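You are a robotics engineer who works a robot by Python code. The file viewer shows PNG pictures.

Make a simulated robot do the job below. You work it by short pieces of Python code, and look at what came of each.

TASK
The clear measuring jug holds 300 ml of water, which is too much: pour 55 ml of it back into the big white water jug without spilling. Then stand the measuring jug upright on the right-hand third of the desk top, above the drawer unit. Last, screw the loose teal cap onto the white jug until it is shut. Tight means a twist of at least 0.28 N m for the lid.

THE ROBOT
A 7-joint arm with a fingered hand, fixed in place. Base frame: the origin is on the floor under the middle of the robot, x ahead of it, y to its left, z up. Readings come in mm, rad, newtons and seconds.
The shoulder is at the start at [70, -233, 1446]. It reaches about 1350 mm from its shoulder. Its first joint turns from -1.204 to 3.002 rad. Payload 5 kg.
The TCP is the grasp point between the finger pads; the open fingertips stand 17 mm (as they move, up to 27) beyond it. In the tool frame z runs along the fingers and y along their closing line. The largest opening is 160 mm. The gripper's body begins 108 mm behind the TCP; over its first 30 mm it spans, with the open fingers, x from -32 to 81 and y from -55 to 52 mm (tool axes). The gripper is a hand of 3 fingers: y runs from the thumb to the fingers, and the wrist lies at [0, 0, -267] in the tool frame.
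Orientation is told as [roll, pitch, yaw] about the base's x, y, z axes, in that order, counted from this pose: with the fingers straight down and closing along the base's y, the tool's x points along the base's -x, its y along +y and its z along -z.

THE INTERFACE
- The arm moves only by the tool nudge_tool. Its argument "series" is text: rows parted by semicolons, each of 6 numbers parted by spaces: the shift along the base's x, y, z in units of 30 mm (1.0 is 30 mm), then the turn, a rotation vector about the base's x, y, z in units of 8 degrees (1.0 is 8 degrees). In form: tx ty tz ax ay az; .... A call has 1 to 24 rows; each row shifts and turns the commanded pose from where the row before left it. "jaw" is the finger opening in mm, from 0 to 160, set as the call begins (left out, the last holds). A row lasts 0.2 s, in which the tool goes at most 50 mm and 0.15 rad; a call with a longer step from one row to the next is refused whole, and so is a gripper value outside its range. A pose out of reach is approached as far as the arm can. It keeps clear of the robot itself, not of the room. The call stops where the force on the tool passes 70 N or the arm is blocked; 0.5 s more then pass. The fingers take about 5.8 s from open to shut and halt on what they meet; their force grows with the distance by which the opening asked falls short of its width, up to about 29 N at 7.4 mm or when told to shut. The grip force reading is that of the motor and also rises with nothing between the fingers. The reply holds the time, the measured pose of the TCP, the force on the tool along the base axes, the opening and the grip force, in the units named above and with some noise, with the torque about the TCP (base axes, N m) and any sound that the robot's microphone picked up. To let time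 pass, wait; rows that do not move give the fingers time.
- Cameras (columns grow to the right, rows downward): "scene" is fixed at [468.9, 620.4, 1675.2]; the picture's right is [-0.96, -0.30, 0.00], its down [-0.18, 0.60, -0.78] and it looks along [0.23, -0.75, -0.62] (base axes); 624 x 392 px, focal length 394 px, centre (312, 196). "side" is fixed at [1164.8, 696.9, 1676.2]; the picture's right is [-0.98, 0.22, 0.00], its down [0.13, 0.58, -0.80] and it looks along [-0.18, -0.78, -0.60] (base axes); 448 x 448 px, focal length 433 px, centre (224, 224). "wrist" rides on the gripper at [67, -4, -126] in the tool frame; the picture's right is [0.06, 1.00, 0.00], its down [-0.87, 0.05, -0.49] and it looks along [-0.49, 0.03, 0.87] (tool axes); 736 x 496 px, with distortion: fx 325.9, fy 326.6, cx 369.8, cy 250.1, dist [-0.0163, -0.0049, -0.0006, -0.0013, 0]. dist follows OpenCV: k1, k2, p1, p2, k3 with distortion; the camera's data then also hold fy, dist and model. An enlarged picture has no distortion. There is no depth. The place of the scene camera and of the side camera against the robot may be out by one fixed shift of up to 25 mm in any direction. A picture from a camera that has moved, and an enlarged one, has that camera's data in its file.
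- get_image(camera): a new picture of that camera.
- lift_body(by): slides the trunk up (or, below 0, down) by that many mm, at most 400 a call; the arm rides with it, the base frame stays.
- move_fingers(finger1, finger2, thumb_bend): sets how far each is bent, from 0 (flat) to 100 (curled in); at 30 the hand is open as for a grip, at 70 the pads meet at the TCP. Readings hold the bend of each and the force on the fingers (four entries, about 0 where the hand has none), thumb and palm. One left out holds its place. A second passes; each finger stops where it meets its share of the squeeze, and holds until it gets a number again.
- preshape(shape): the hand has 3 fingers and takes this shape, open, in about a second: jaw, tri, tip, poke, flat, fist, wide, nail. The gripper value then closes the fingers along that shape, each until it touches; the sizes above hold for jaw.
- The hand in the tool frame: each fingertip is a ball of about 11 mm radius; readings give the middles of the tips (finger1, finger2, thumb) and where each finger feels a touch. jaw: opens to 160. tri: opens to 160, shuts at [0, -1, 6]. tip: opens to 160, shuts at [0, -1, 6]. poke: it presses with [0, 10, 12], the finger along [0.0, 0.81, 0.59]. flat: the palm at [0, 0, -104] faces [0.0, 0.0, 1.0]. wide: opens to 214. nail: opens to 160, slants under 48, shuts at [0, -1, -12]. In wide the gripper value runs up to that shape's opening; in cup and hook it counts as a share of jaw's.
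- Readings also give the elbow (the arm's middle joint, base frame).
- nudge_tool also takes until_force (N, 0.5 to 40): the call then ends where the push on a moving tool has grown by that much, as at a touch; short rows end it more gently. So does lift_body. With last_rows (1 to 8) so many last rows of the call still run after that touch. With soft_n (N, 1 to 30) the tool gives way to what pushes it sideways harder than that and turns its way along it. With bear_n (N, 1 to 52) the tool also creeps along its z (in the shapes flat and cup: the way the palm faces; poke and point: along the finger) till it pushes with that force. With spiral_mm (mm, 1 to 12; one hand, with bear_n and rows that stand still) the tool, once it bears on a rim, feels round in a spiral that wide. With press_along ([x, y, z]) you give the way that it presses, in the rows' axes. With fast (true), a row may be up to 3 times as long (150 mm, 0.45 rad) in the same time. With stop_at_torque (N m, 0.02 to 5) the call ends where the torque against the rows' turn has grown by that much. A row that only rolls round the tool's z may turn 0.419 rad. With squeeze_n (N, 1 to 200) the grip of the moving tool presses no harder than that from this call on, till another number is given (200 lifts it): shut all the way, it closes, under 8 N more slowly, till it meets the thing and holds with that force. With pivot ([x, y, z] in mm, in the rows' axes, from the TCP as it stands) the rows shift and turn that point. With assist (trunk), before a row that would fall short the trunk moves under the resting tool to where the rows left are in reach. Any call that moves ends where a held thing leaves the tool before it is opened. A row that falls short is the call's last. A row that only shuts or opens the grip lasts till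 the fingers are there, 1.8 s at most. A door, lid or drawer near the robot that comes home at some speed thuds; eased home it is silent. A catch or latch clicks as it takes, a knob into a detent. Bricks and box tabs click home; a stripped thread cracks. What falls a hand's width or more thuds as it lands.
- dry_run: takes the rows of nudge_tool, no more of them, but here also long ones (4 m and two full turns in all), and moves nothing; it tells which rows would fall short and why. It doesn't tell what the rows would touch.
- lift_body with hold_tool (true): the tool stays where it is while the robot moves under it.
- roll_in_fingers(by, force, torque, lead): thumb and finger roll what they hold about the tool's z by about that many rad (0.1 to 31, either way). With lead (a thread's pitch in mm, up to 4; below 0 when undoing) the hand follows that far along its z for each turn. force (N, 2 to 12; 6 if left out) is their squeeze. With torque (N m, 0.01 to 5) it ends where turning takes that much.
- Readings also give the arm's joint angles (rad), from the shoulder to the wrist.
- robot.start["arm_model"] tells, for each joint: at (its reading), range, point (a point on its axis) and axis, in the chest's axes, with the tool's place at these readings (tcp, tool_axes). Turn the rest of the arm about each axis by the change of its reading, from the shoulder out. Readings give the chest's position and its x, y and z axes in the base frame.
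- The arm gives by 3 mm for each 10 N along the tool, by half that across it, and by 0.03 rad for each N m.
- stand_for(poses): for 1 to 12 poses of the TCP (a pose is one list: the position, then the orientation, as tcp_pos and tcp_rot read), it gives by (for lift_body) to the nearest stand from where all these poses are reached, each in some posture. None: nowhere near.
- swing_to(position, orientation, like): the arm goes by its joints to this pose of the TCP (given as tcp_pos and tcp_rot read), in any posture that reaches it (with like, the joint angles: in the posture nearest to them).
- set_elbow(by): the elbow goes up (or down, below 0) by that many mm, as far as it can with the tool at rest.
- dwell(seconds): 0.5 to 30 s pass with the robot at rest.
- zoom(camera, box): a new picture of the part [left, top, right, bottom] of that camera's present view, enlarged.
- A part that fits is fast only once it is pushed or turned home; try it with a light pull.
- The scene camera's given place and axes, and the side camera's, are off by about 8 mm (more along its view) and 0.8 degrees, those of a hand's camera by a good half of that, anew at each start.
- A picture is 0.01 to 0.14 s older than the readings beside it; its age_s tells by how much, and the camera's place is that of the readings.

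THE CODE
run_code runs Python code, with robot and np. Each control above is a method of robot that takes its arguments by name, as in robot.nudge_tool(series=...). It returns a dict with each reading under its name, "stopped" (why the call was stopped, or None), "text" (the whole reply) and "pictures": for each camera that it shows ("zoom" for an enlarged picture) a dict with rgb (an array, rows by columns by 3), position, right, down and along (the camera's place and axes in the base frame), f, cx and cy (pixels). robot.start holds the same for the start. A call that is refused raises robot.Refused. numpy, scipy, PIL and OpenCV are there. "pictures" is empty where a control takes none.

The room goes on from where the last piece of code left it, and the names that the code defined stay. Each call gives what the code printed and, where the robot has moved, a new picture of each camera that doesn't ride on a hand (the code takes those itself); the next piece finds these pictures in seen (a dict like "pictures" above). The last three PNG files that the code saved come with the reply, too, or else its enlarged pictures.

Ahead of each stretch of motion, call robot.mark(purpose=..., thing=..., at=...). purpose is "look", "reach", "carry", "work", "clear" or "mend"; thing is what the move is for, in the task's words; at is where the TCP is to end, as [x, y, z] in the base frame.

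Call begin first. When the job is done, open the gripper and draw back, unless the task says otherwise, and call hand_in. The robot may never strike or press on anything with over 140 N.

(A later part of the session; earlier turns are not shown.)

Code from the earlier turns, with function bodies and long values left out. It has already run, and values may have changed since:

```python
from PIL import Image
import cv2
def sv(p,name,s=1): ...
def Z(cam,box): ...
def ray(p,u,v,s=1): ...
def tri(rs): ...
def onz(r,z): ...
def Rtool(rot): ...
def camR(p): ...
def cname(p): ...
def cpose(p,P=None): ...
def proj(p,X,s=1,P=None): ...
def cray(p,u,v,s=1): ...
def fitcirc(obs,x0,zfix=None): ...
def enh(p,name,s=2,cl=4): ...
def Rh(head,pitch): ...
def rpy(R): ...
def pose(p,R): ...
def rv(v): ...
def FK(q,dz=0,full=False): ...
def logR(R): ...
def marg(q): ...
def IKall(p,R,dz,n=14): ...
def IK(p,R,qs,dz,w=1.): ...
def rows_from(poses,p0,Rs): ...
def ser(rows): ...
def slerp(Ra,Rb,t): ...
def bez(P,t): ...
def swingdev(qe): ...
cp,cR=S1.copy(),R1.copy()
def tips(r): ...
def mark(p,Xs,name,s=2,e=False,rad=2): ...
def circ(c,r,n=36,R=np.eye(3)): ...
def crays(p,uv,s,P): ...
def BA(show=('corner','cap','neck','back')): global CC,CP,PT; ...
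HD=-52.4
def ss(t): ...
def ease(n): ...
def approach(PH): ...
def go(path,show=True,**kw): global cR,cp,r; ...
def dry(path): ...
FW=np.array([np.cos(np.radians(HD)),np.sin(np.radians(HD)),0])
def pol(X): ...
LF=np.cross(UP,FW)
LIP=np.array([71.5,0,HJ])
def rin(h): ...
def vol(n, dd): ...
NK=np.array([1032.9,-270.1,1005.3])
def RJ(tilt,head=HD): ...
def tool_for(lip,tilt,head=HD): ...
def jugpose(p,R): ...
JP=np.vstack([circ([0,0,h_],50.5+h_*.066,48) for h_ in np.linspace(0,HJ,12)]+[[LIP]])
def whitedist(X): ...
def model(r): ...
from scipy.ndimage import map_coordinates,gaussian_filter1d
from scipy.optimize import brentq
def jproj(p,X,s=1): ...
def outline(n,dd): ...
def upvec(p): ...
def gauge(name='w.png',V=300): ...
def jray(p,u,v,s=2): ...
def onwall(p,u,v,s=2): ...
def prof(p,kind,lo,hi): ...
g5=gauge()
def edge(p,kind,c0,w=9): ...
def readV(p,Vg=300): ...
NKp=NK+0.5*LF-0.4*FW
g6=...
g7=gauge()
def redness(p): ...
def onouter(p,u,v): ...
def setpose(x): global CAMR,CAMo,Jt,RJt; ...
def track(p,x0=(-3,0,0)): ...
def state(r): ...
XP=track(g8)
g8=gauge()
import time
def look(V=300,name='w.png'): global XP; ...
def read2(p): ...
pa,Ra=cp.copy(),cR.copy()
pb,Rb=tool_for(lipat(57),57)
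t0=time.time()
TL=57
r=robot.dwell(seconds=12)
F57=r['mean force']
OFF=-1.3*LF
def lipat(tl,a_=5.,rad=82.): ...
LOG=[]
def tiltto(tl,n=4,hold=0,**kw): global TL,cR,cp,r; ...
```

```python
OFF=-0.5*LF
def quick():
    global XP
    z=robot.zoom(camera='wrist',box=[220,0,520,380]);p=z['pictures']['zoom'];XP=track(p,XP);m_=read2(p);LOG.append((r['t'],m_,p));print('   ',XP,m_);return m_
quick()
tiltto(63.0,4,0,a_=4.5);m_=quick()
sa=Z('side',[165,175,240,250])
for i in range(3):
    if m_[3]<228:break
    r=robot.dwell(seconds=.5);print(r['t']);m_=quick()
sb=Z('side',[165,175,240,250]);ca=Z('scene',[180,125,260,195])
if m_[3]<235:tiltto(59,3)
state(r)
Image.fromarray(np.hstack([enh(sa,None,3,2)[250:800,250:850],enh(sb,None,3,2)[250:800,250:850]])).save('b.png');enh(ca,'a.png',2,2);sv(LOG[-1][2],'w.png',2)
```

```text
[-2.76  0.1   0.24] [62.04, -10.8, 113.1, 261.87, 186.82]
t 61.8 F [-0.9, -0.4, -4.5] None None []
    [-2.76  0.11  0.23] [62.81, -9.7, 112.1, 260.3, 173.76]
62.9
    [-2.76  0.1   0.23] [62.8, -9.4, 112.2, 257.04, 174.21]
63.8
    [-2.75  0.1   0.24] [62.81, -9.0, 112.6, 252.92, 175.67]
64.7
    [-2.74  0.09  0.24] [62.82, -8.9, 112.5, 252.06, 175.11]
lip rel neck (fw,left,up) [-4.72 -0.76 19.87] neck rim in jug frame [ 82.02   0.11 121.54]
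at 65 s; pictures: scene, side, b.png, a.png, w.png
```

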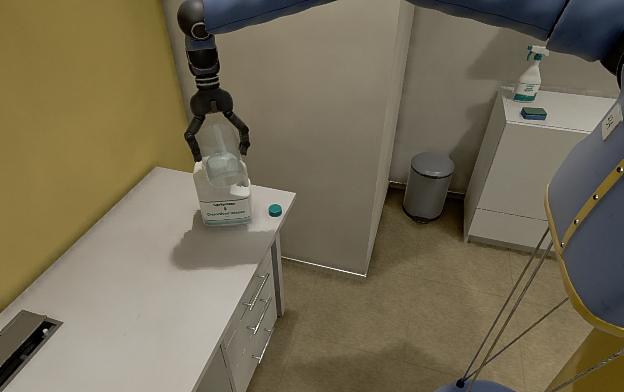

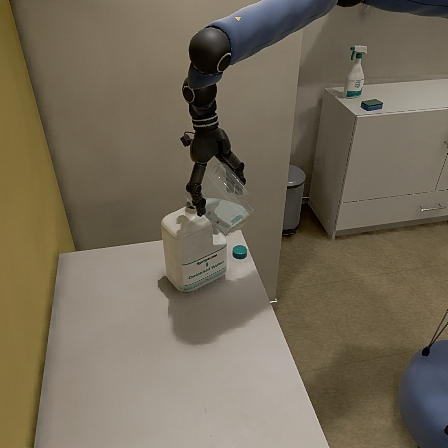

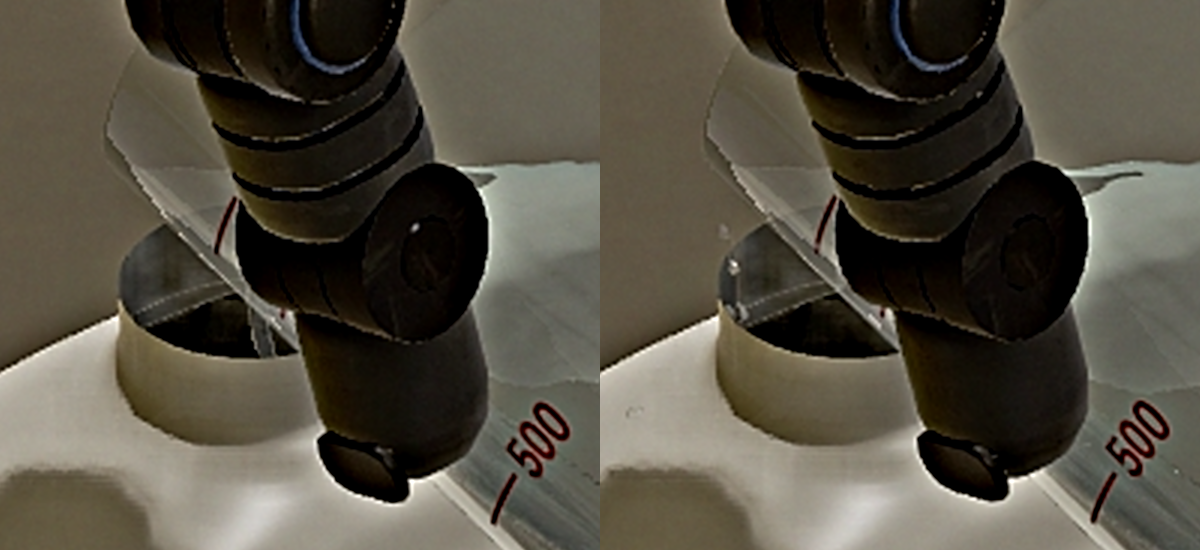

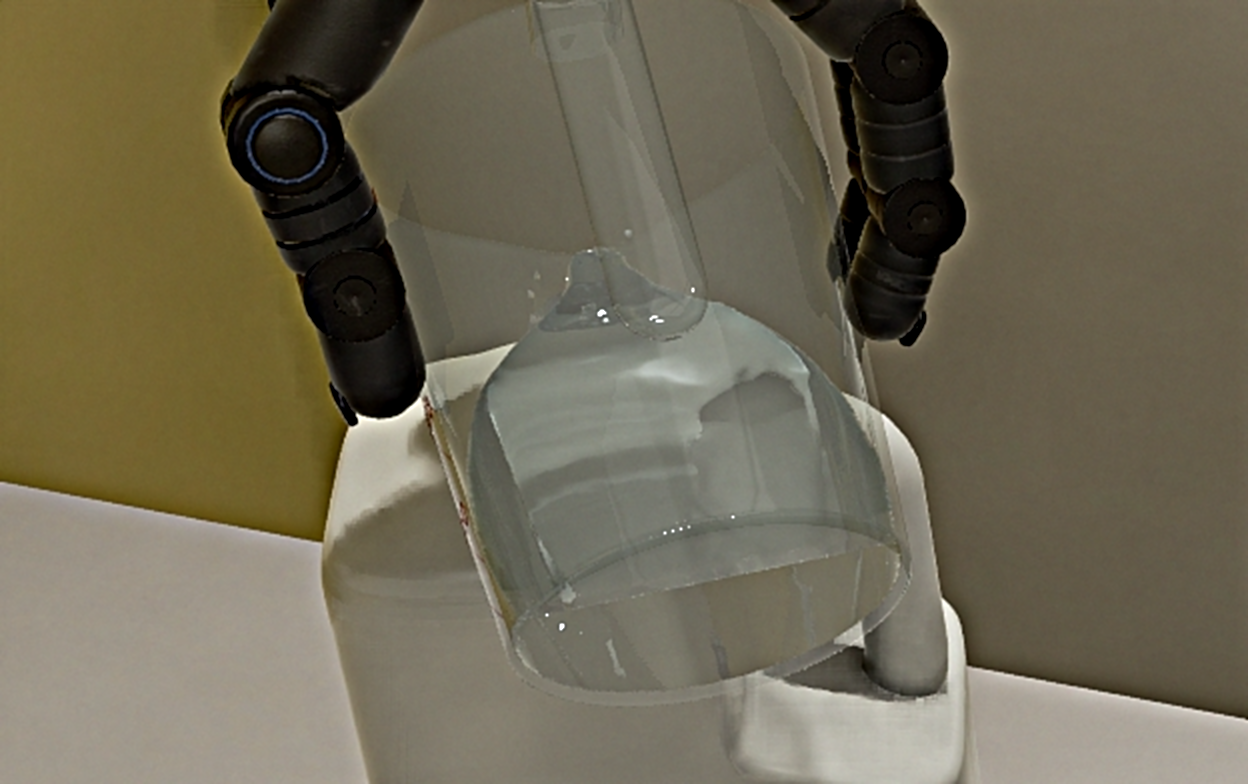

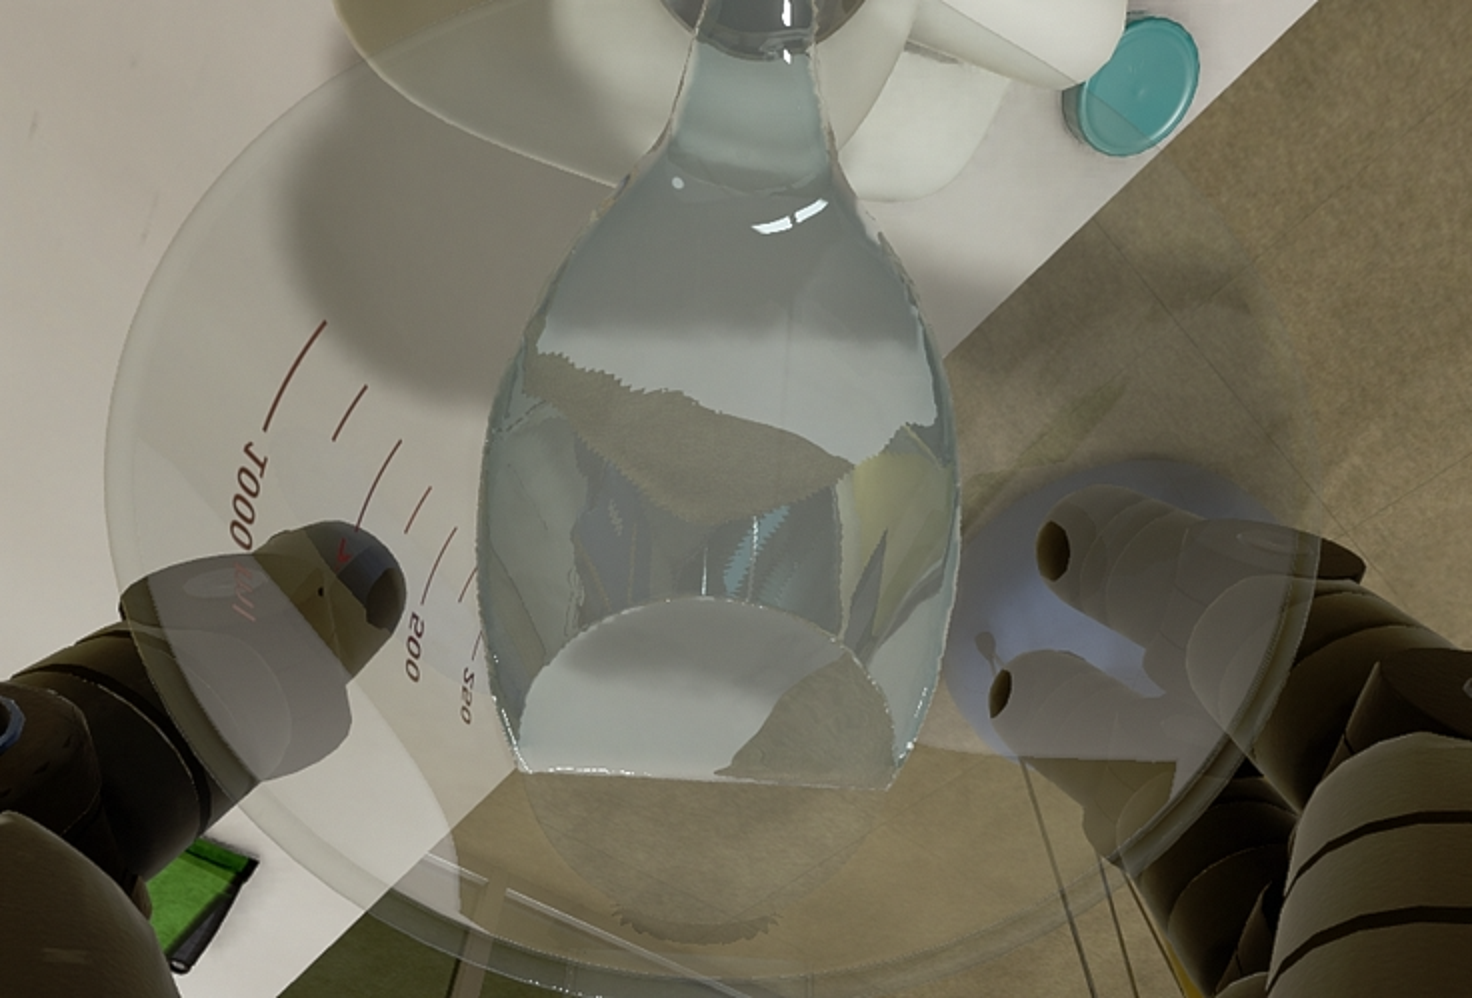

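```python
path=[tool_for(lipat(tl,a_=aa,rad=81.5),tl) for tl,aa in ((63.3,1),(63.7,-2),(64.1,-2.5),(64.5,-2.5))]
r=robot.nudge_tool(series=ser(rows_from(path,cp,cR)));cp,cR=path[-1];TL=64.5;print(r['t'],r['ft_force'])
SS=[];prev=None;more=False
for i in range(16):
    m_=quick()
    drop=0 if prev is None else prev-m_[3]
    if m_[3]<=222.5:break
    if i in(0,3) and m_[3]>230:SS.append(Z('side',[165,175,240,250]))
    if m_[3]<238 and m_[3]>226 and not more:
        more=True;tiltto(TL+.4,1,a_=-2.5,rad=81.5)
    elif prev is not None and drop<.6:
        if i>6:tiltto(TL+.3,1,a_=-2.5,rad=81.5)
        else:r=robot.dwell(seconds=.5);print(r['t'])
    prev=m_[3]
path=[tool_for(lipat(tl,a_=-2.5,rad=82.5),tl) for tl in (63,60.5,58.5,57.5,57,57,57,57,57,57)]
r=robot.nudge_tool(series=ser(rows_from(path,cp,cR)));cp,cR=path[-1];TL=57;print(r['t'],r['ft_force'],r.get('mean force'))
SS.append(Z('side',[165,175,240,250]))
quick();r=robot.dwell(seconds=2);print(r['mean force']);gp=look(220);state(r)
Image.fromarray(np.hstack([enh(s_,None,3,2)[250:800,250:850] for s_ in SS])).save('b.png');sv(Z('scene',[170,130,290,250]),'a.png',2)
```

```text
69.9 [-0.1, 0.0, -3.8]
    [-2.73  0.1   0.25] [64.52, -5.2, 111.3, 234.85, 151.6]
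t 71.2 F [0.4, -1.5, -3.6] None None []
    [-2.72 -0.01  0.33] [64.88, -4.1, 142.3, 227.89, 269.9]
    [-2.94 -0.2   0.66] [64.66, -4.4, 126.4, 228.25, 205.39]
72.3
    [-2.95 -0.2   0.66] [64.65, -3.4, 138.5, 217.86, 256.95]
74.7 [1.2, 0.6, -3.7] [-0.17, 0.14, -3.94]
    [-2.97 -0.14  0.64] [57.21, -12.0, 106.1, 219.32, 213.99]
[0.24, -0.09, -4.18]
[-2.98 -0.13  0.64] [57.2, -12.0, 106.1, 219.21, 214.12]
lip rel neck (fw,left,up) [ 1.93 -0.39 27.97] neck rim in jug frame [ 82.86  -0.28 110.63]
at 77 s; pictures: scene, side, w.png, b.png, a.png
```

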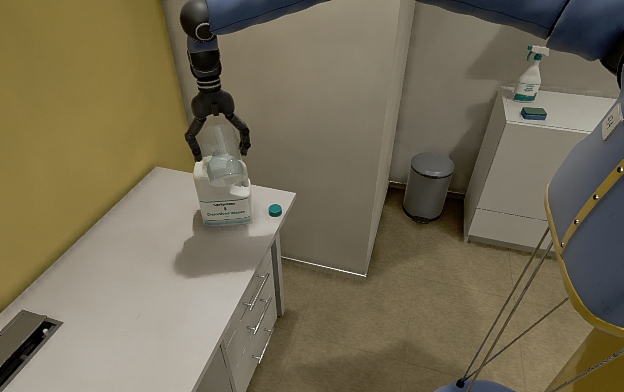

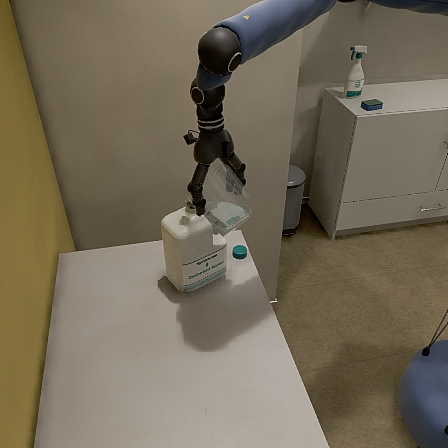

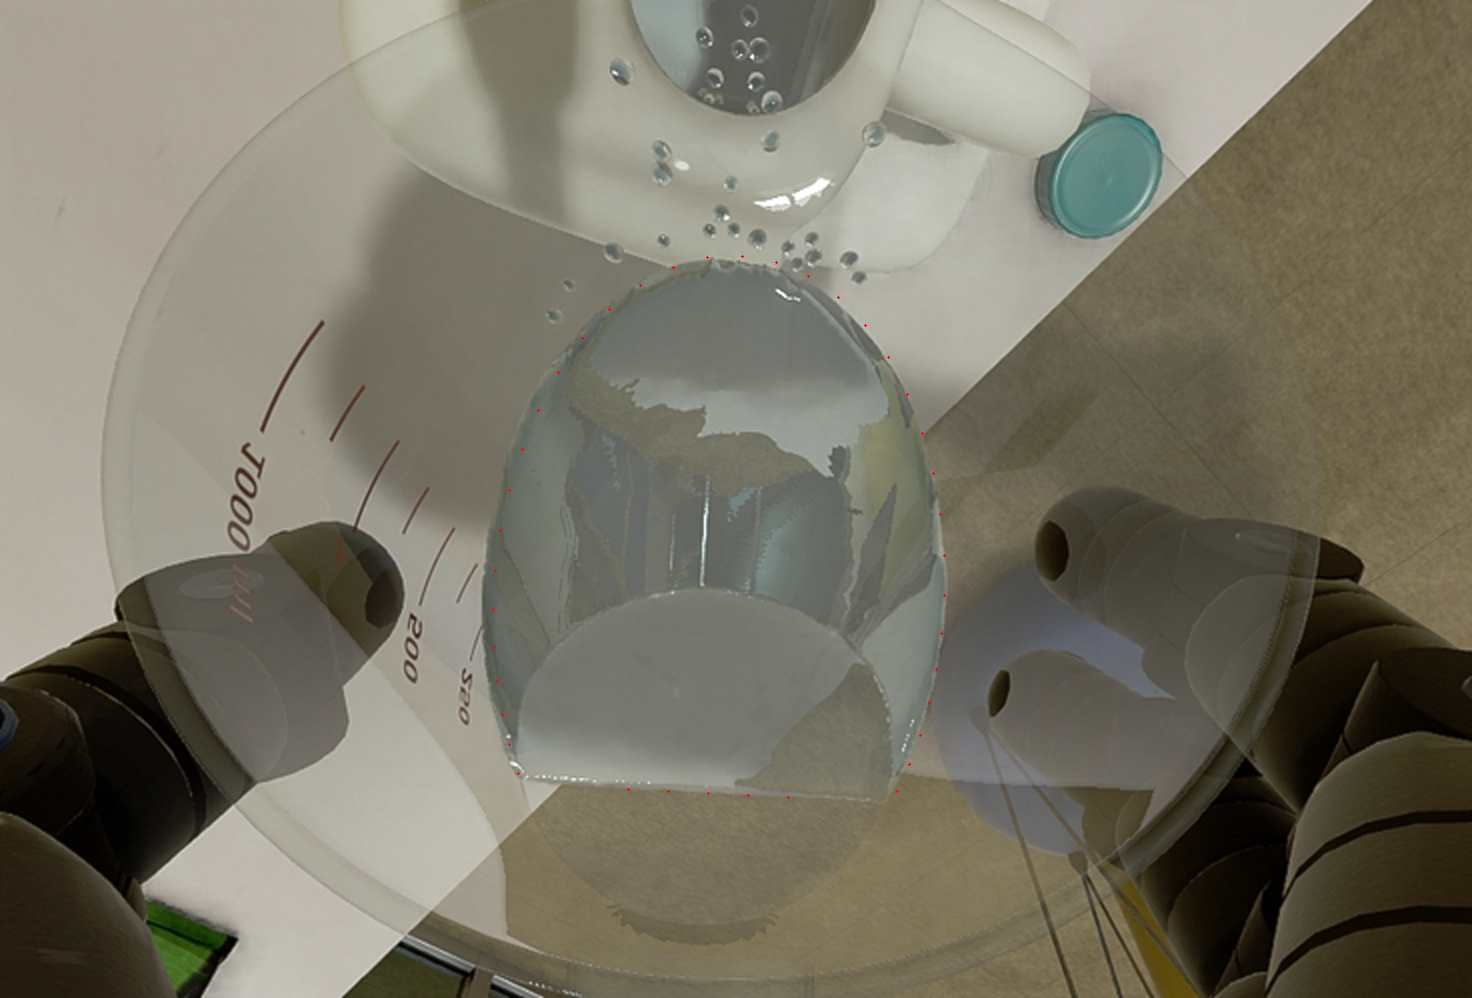

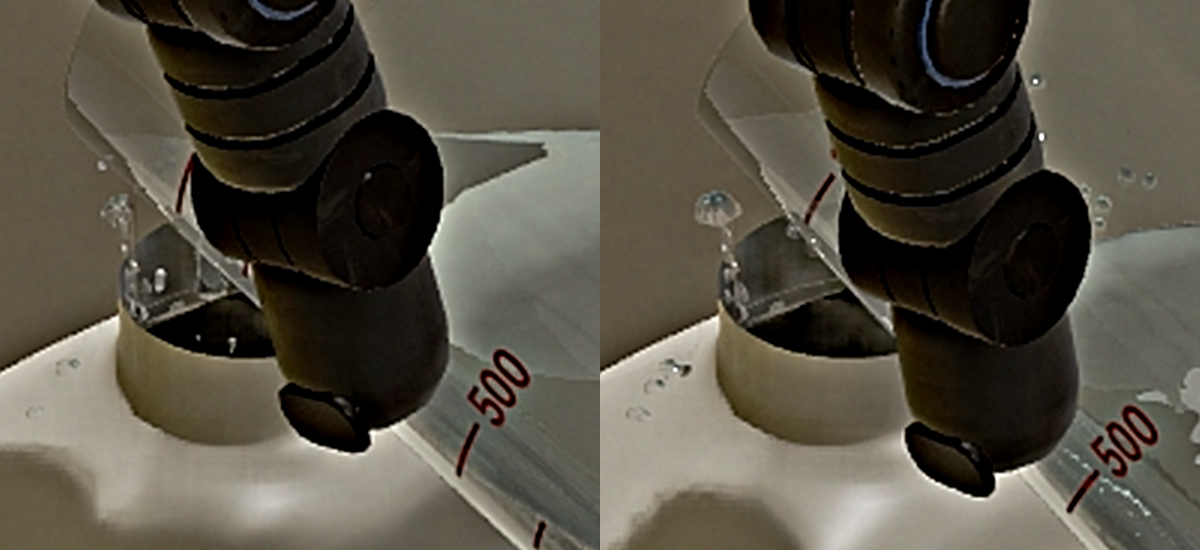

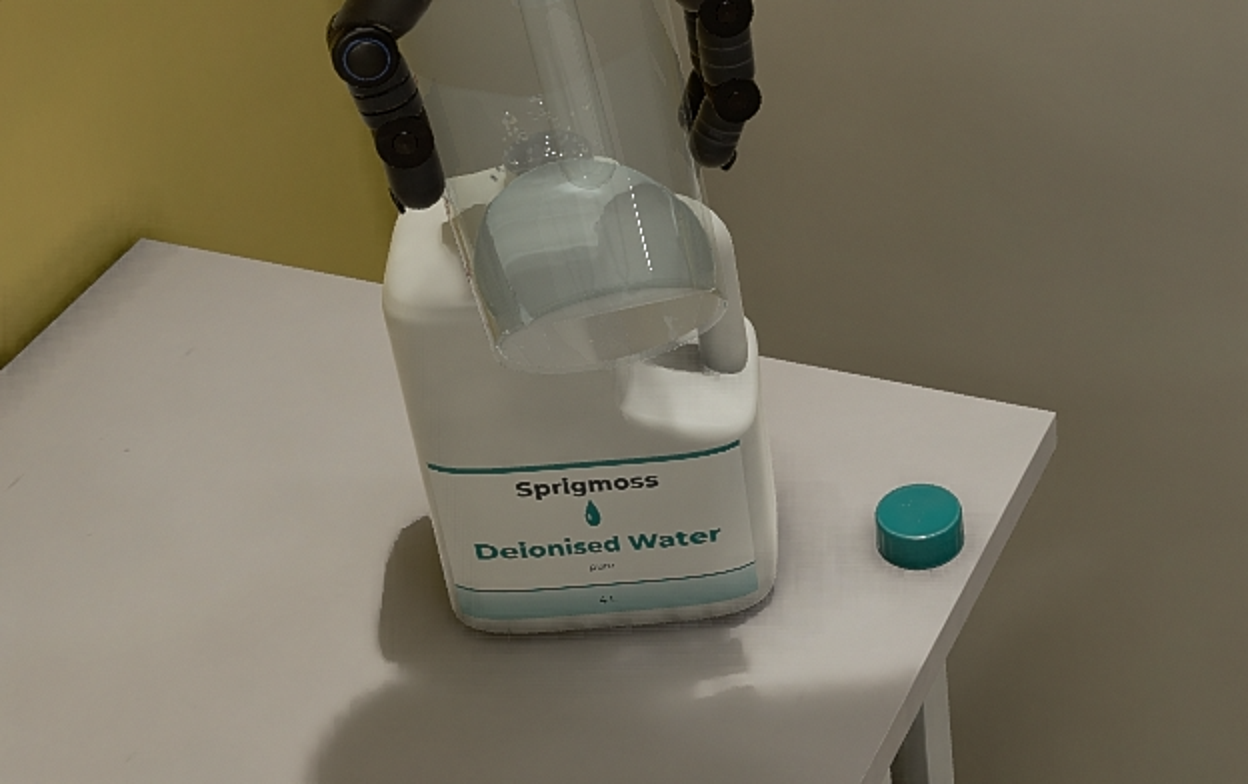

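```python
r=robot.dwell(seconds=12);print(r['mean force'],F57)
gp=look(220,None)
sd_=Z('side',[160,175,235,250]);cd_=Z('scene',[185,125,255,190])
enh(sd_,'a.png',3,2);enh(cd_,'b.png',2,2)
```

```text
[-0.05, 0.05, -4.05] [0.0, -0.1, -4.51]
[-2.98 -0.13  0.64] [57.2, -12.0, 106.1, 219.18, 214.16]
at 89 s; pictures: scene, side, a.png, b.png
```

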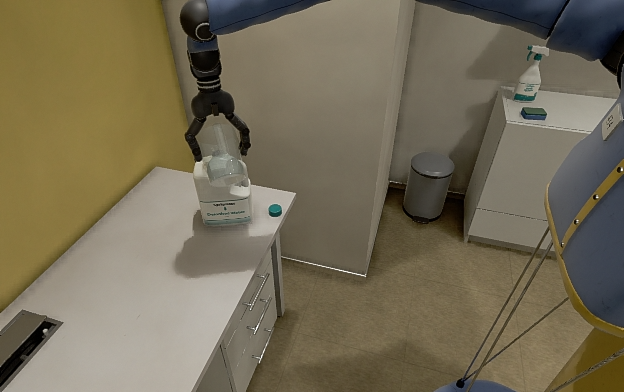

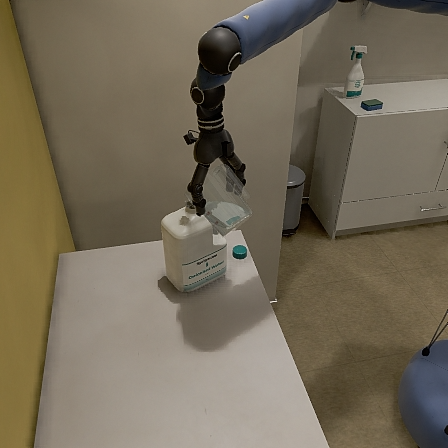

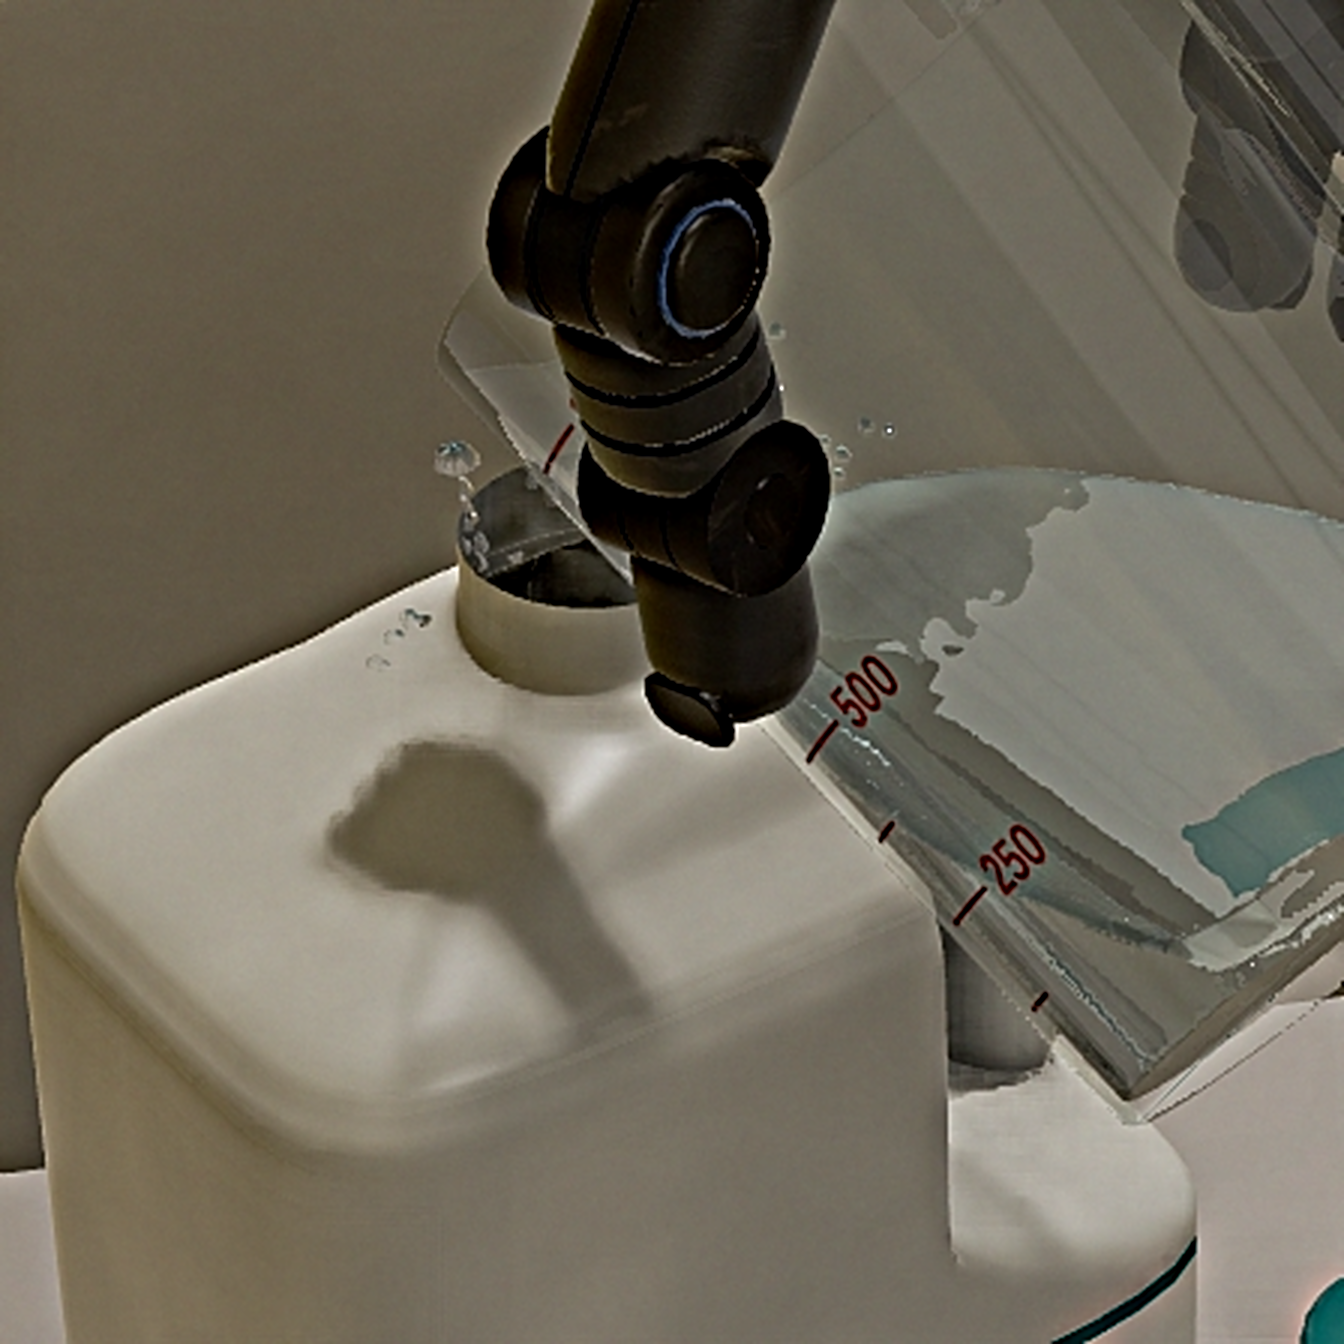

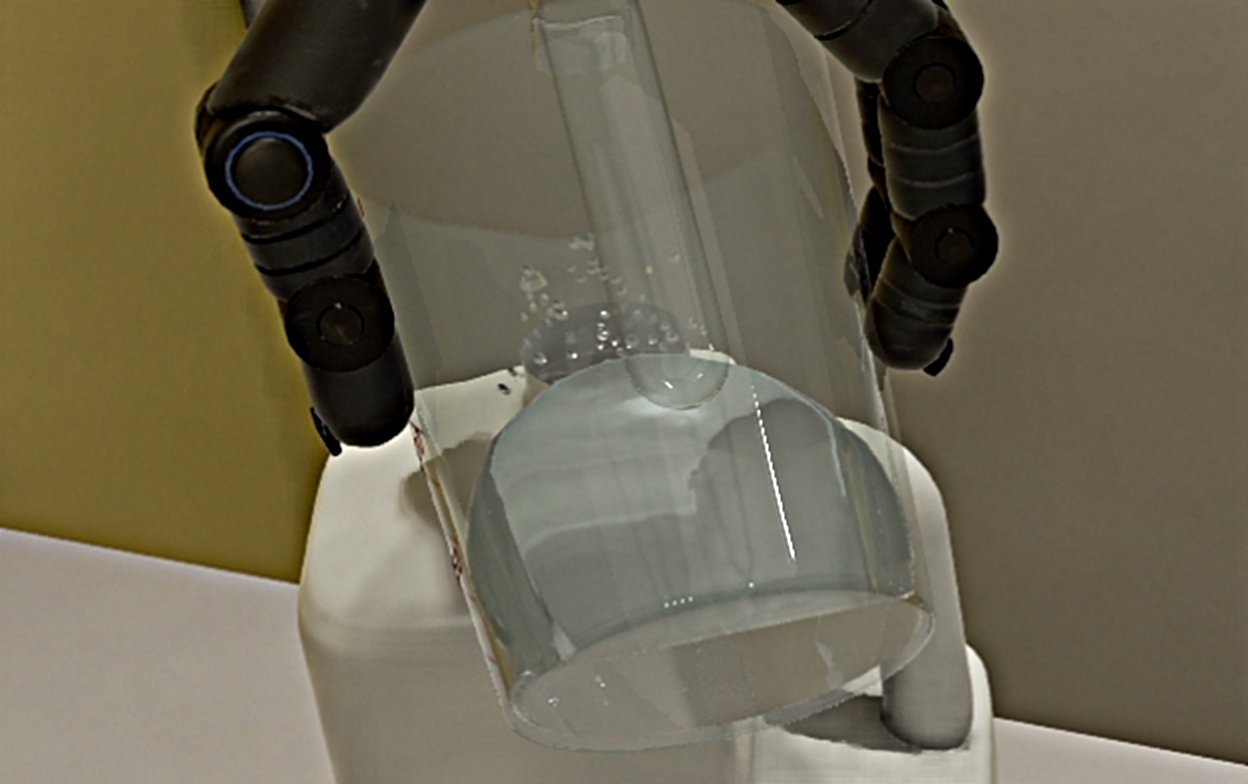

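```python
def whitedist(X):
    Y=(X-NK)@rv([0,0,np.radians(24)])
    def box(c,hw):return np.linalg.norm(np.maximum(np.abs(Y-c)-hw,0),axis=1)
    return min(box([-5,0,-150],[85,58,110]).min(),box([0,0,-40],[42,42,22]).min(),box([-45,0,-40],[40,14,22]).min(),np.hypot(np.maximum(np.hypot(Y[:,0],Y[:,1])-22,0),np.maximum(Y[:,2]-20,0)).min())
PUT=np.array([1008,-105,750.3]);HP=-46
La=lipat(57,a_=-2.5,rad=82.5);Lb=NKp+[-6,38,34]
path=[tool_for(bez([La,La+[-5,14,9],Lb],t),57-17*t,HD+1*t) for t in ease(9)]
print([round(whitedist(jugpose(*q)[0]+JP@jugpose(*q)[1].T)) for q in path])
LP=PUT+RJ(0,HP)@LIP
if dry(path+[tool_for(LP+[0,0,60],10,HP),tool_for(LP,0,HP)]):
    robot.mark(purpose='carry',thing='clear measuring jug',at=tool_for(LP,0,HP)[0].round().tolist())
    go(path+[path[-1]]*2)
    gq=look(245);state(r)
    se=Z('side',[160,175,235,250]);ce=Z('scene',[185,125,255,190]);enh(se,'a.png',3,2);enh(ce,'b.png',2,2)
```

```text
[8, 10, 12, 14, 15, 15, 18, 21, 22]
every row is in reach
t: 91.6
tcp_pos: [967.3, -158.3, 1043.1]
tcp_rot: [-0.002, 0.191, 2.243]
ft_force: [-0.5, 0.0, -4.1]
mean force: [-0.08, -0.17, -4.11]
torque: [-0.07, -0.07, 0.0]
grip_width: 98.8
grip_force: 28.9
shape: jaw
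bend: [45.0, 45.0, 45.0]
finger forces: [14.2, 13.0, 0.0, 0.0, 27.1, 0.1]
fingertips: [[15.1, 60.1, 5.7], [-14.9, 59.9, 5.5], [-0.5, -65.1, 5.1]]
touch: [[14.8, 53.6, 5.4], [-13.9, 52.1, 7.2], [2.6, -57.3, 5.7]]
joint angles: [1.778, 0.298, -2.1, 1.251, -1.237, 0.143, -1.29]
elbow: [610.4, -368.0, 1539.2]
joints allow a turn about the tool's z of: [4.363, -1.92]
trunk travel left (down, up): [-836.0, 104.0]
chest position: [8.8, -4.2, 1444.2]
chest axes: [[1.0, 0.0, -0.0061], [0.0, 1.0, 0.0029], [0.0061, -0.0029, 1.0]]
err [1.06 0.1  0.58] [ 0.31 -0.12  0.07] stopped None
[-2.63 -0.34  0.66] [40.53, -34.5, 121.7, 233.68, 570.84]
lip rel neck (fw,left,up) [-33.34  19.47  33.91] neck rim in jug frame [102.86 -20.38 127.03]
at 92 s; pictures: scene, side, w.png, a.png, b.png
```

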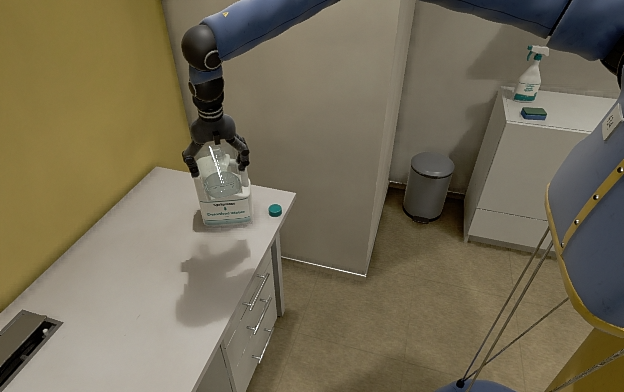

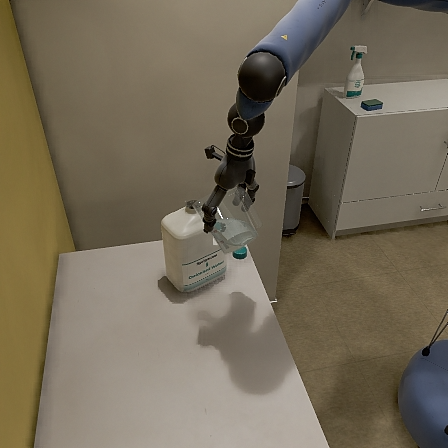

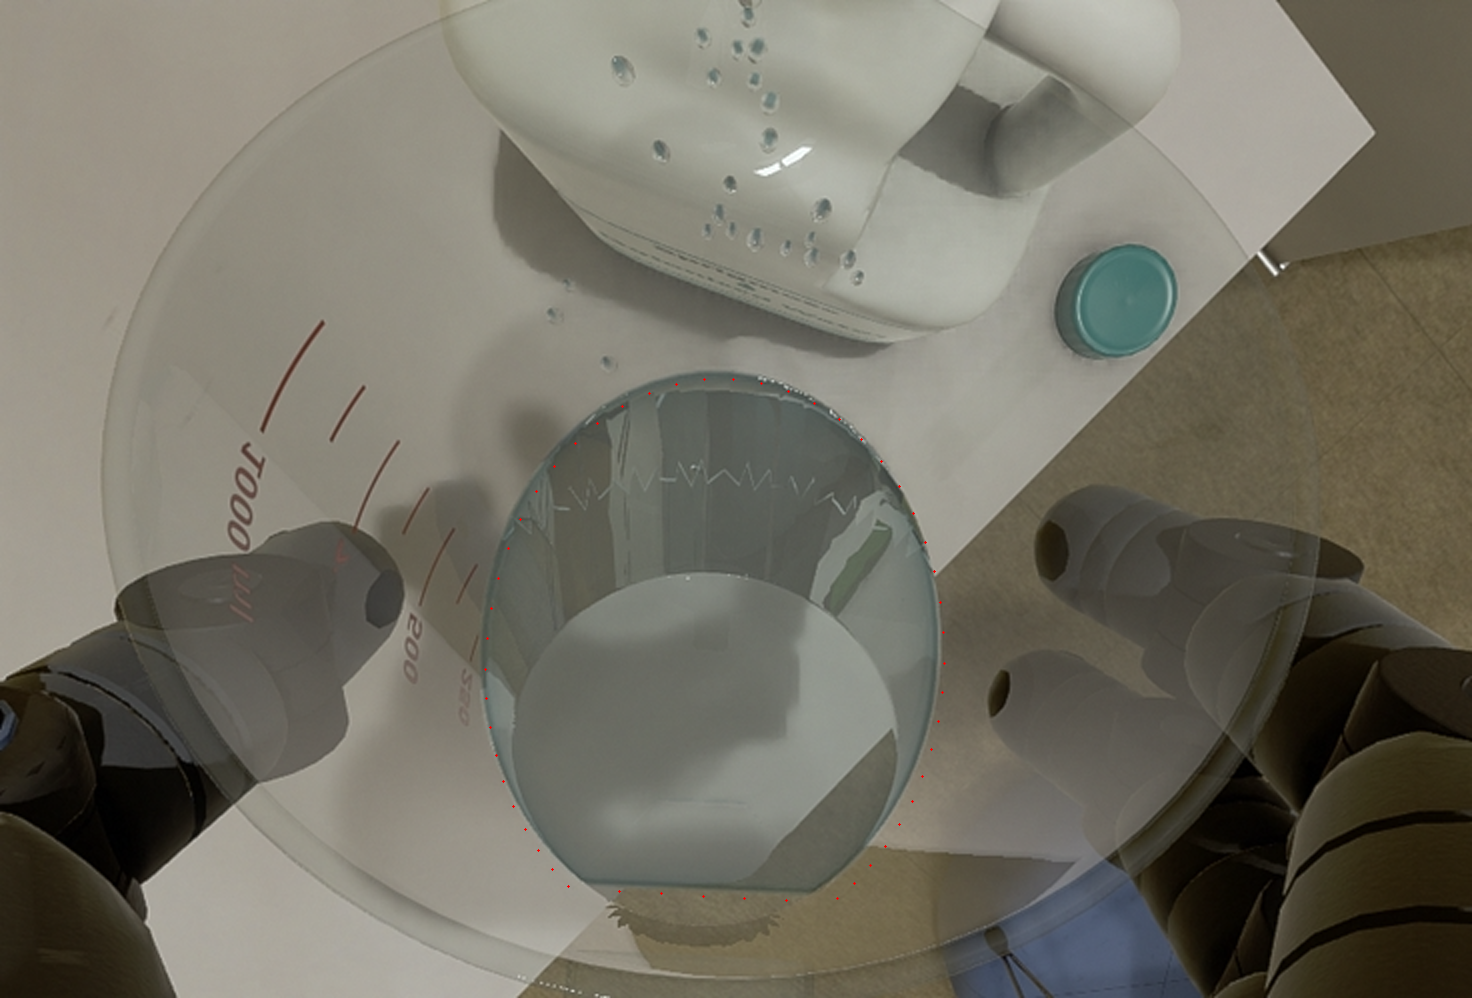

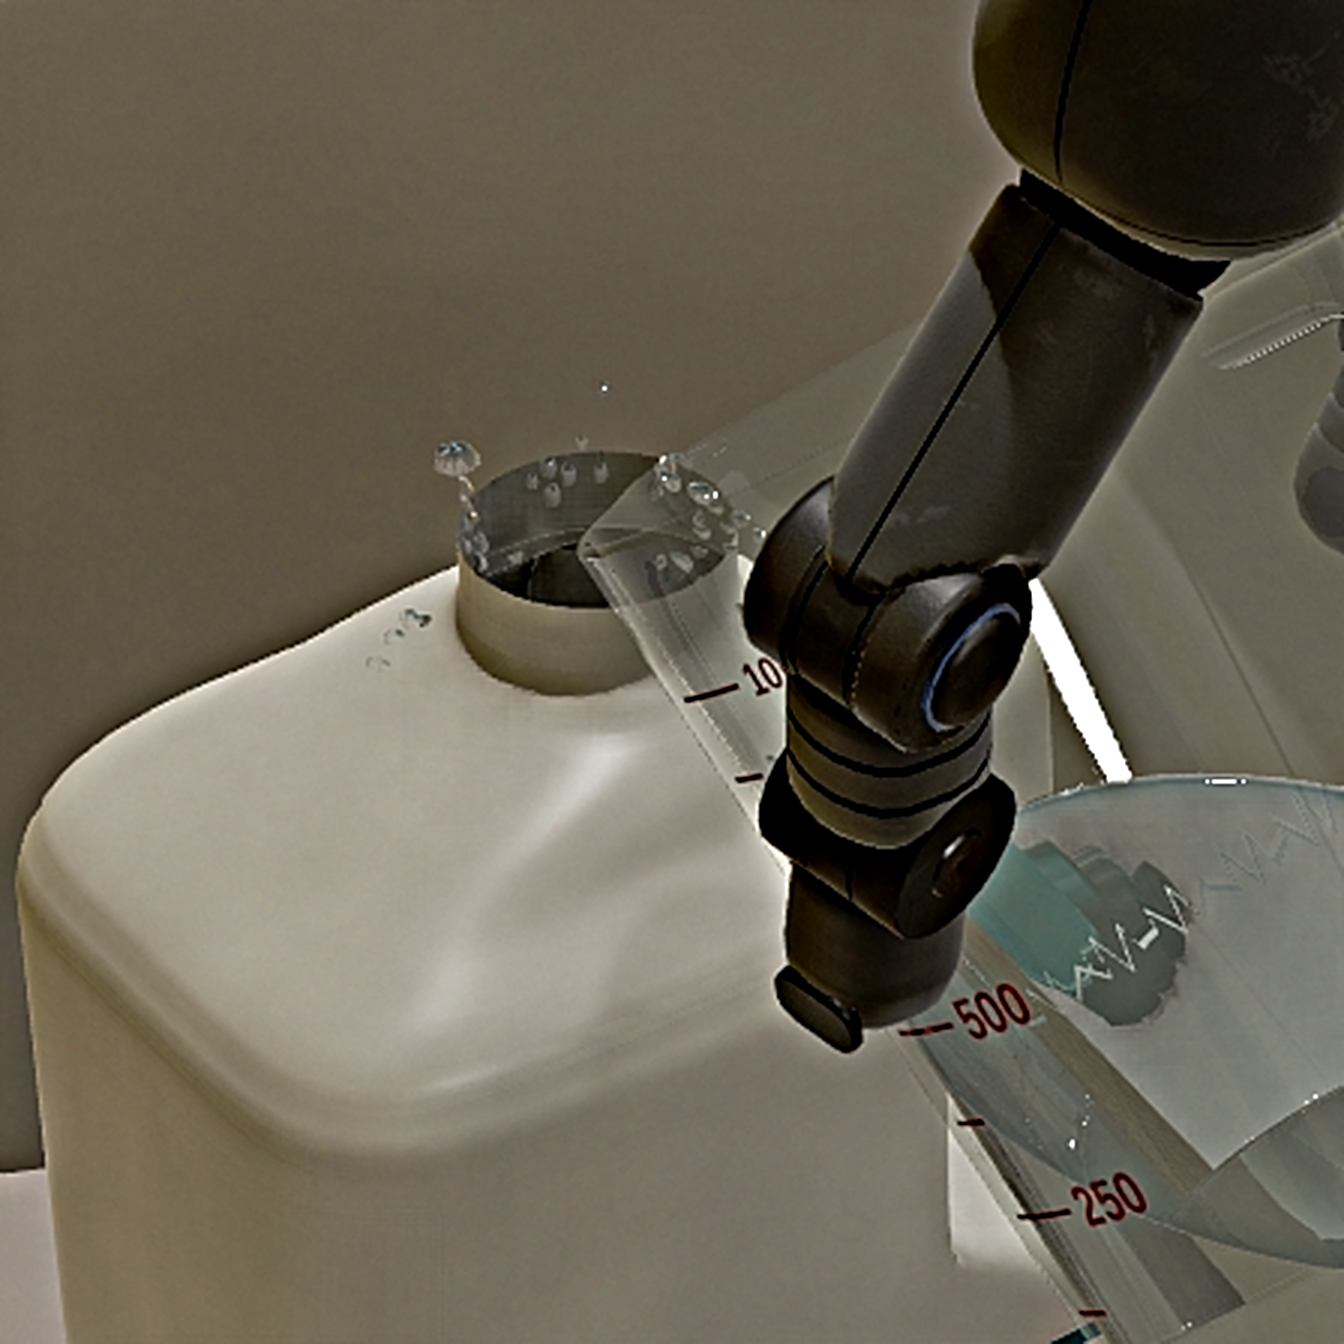

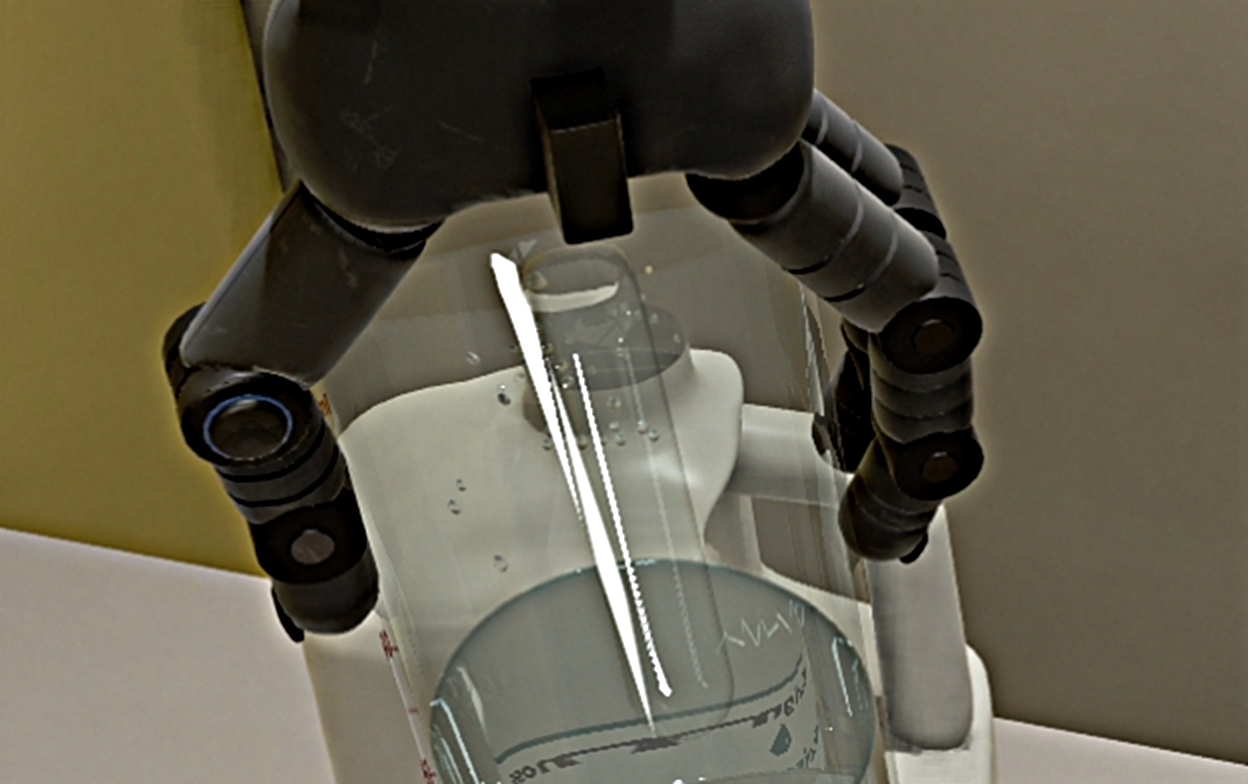

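```python
def two(p,hlo,hhi):
    track(p,XP if p is not g5 else (0,0,0))
    t,I=prof(p,'floor',-42,-25);x=t[np.argmax(np.gradient(gaussian_filter1d(I[:,2]/I[:,0],3)))]
    t,I=prof(p,'wall',hlo,hhi);h_=t[np.argmax(np.gradient(gaussian_filter1d(I[:,0],4)))]
    v=np.array([rin(h_)-x,0,h_-3.5]);n=np.array([-v[2],0,v[0]]);n/=np.linalg.norm(n)
    return x,h_,np.degrees(np.arctan2(-n[0],n[2])),vol(n,n@[x,0,3.5])
gq2=Z('wrist',[220,0,520,380])
print(two(g5,90,105),two(gq,70,92),two(gq2,70,92))
XP=track(gq2,XP);print(XP)
print('drop on neck top',tri([cray(se,457,462,3),cray(cd_,532,285,2)]))
```

```text
(np.float64(-33.39999999999988), np.float64(97.59999999999957), np.float64(47.06260018136984), np.float64(291.32920440886755)) (np.float64(-34.49999999999989), np.float64(81.49999999999935), np.float64(41.68644210128012), np.float64(244.19504368867354)) (np.float64(-34.599999999999895), np.float64(81.49999999999935), np.float64(41.65397340041756), np.float64(244.5420614264294))
[-2.62 -0.35  0.66]
drop on neck top (array([1053.01, -273.04, 1018.22]), [0.1, 0.1])
at 92 s; pictures: 147_zoom.png
```

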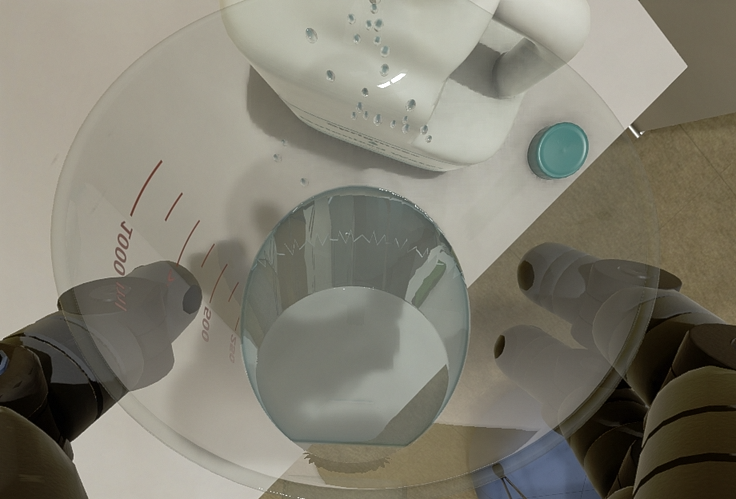

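```python
r=robot.dwell(seconds=4);print(r['mean force']);r9=r
gs=Z('wrist',[220,0,520,380]);ws=robot.get_image(camera='wrist')['pictures']['wrist']
print(two(gs,70,92),np.degrees(np.arctan2(-upvec(gs)[0],upvec(gs)[2])))
sf=Z('side',[192,185,267,260]);cf=Z('scene',[180,145,260,205])
enh(gs,'w.png',2,3);enh(sf,'a.png',3,2);enh(cf,'b.png',2,2)
```

```text
[-0.05, -0.1, -4.03]
(np.float64(-35.59999999999991), np.float64(80.4999999999994), np.float64(40.98650978719173), np.float64(244.75123198410031)) 40.52768941719679
at 96 s; pictures: scene, side, w.png, a.png, b.png
```

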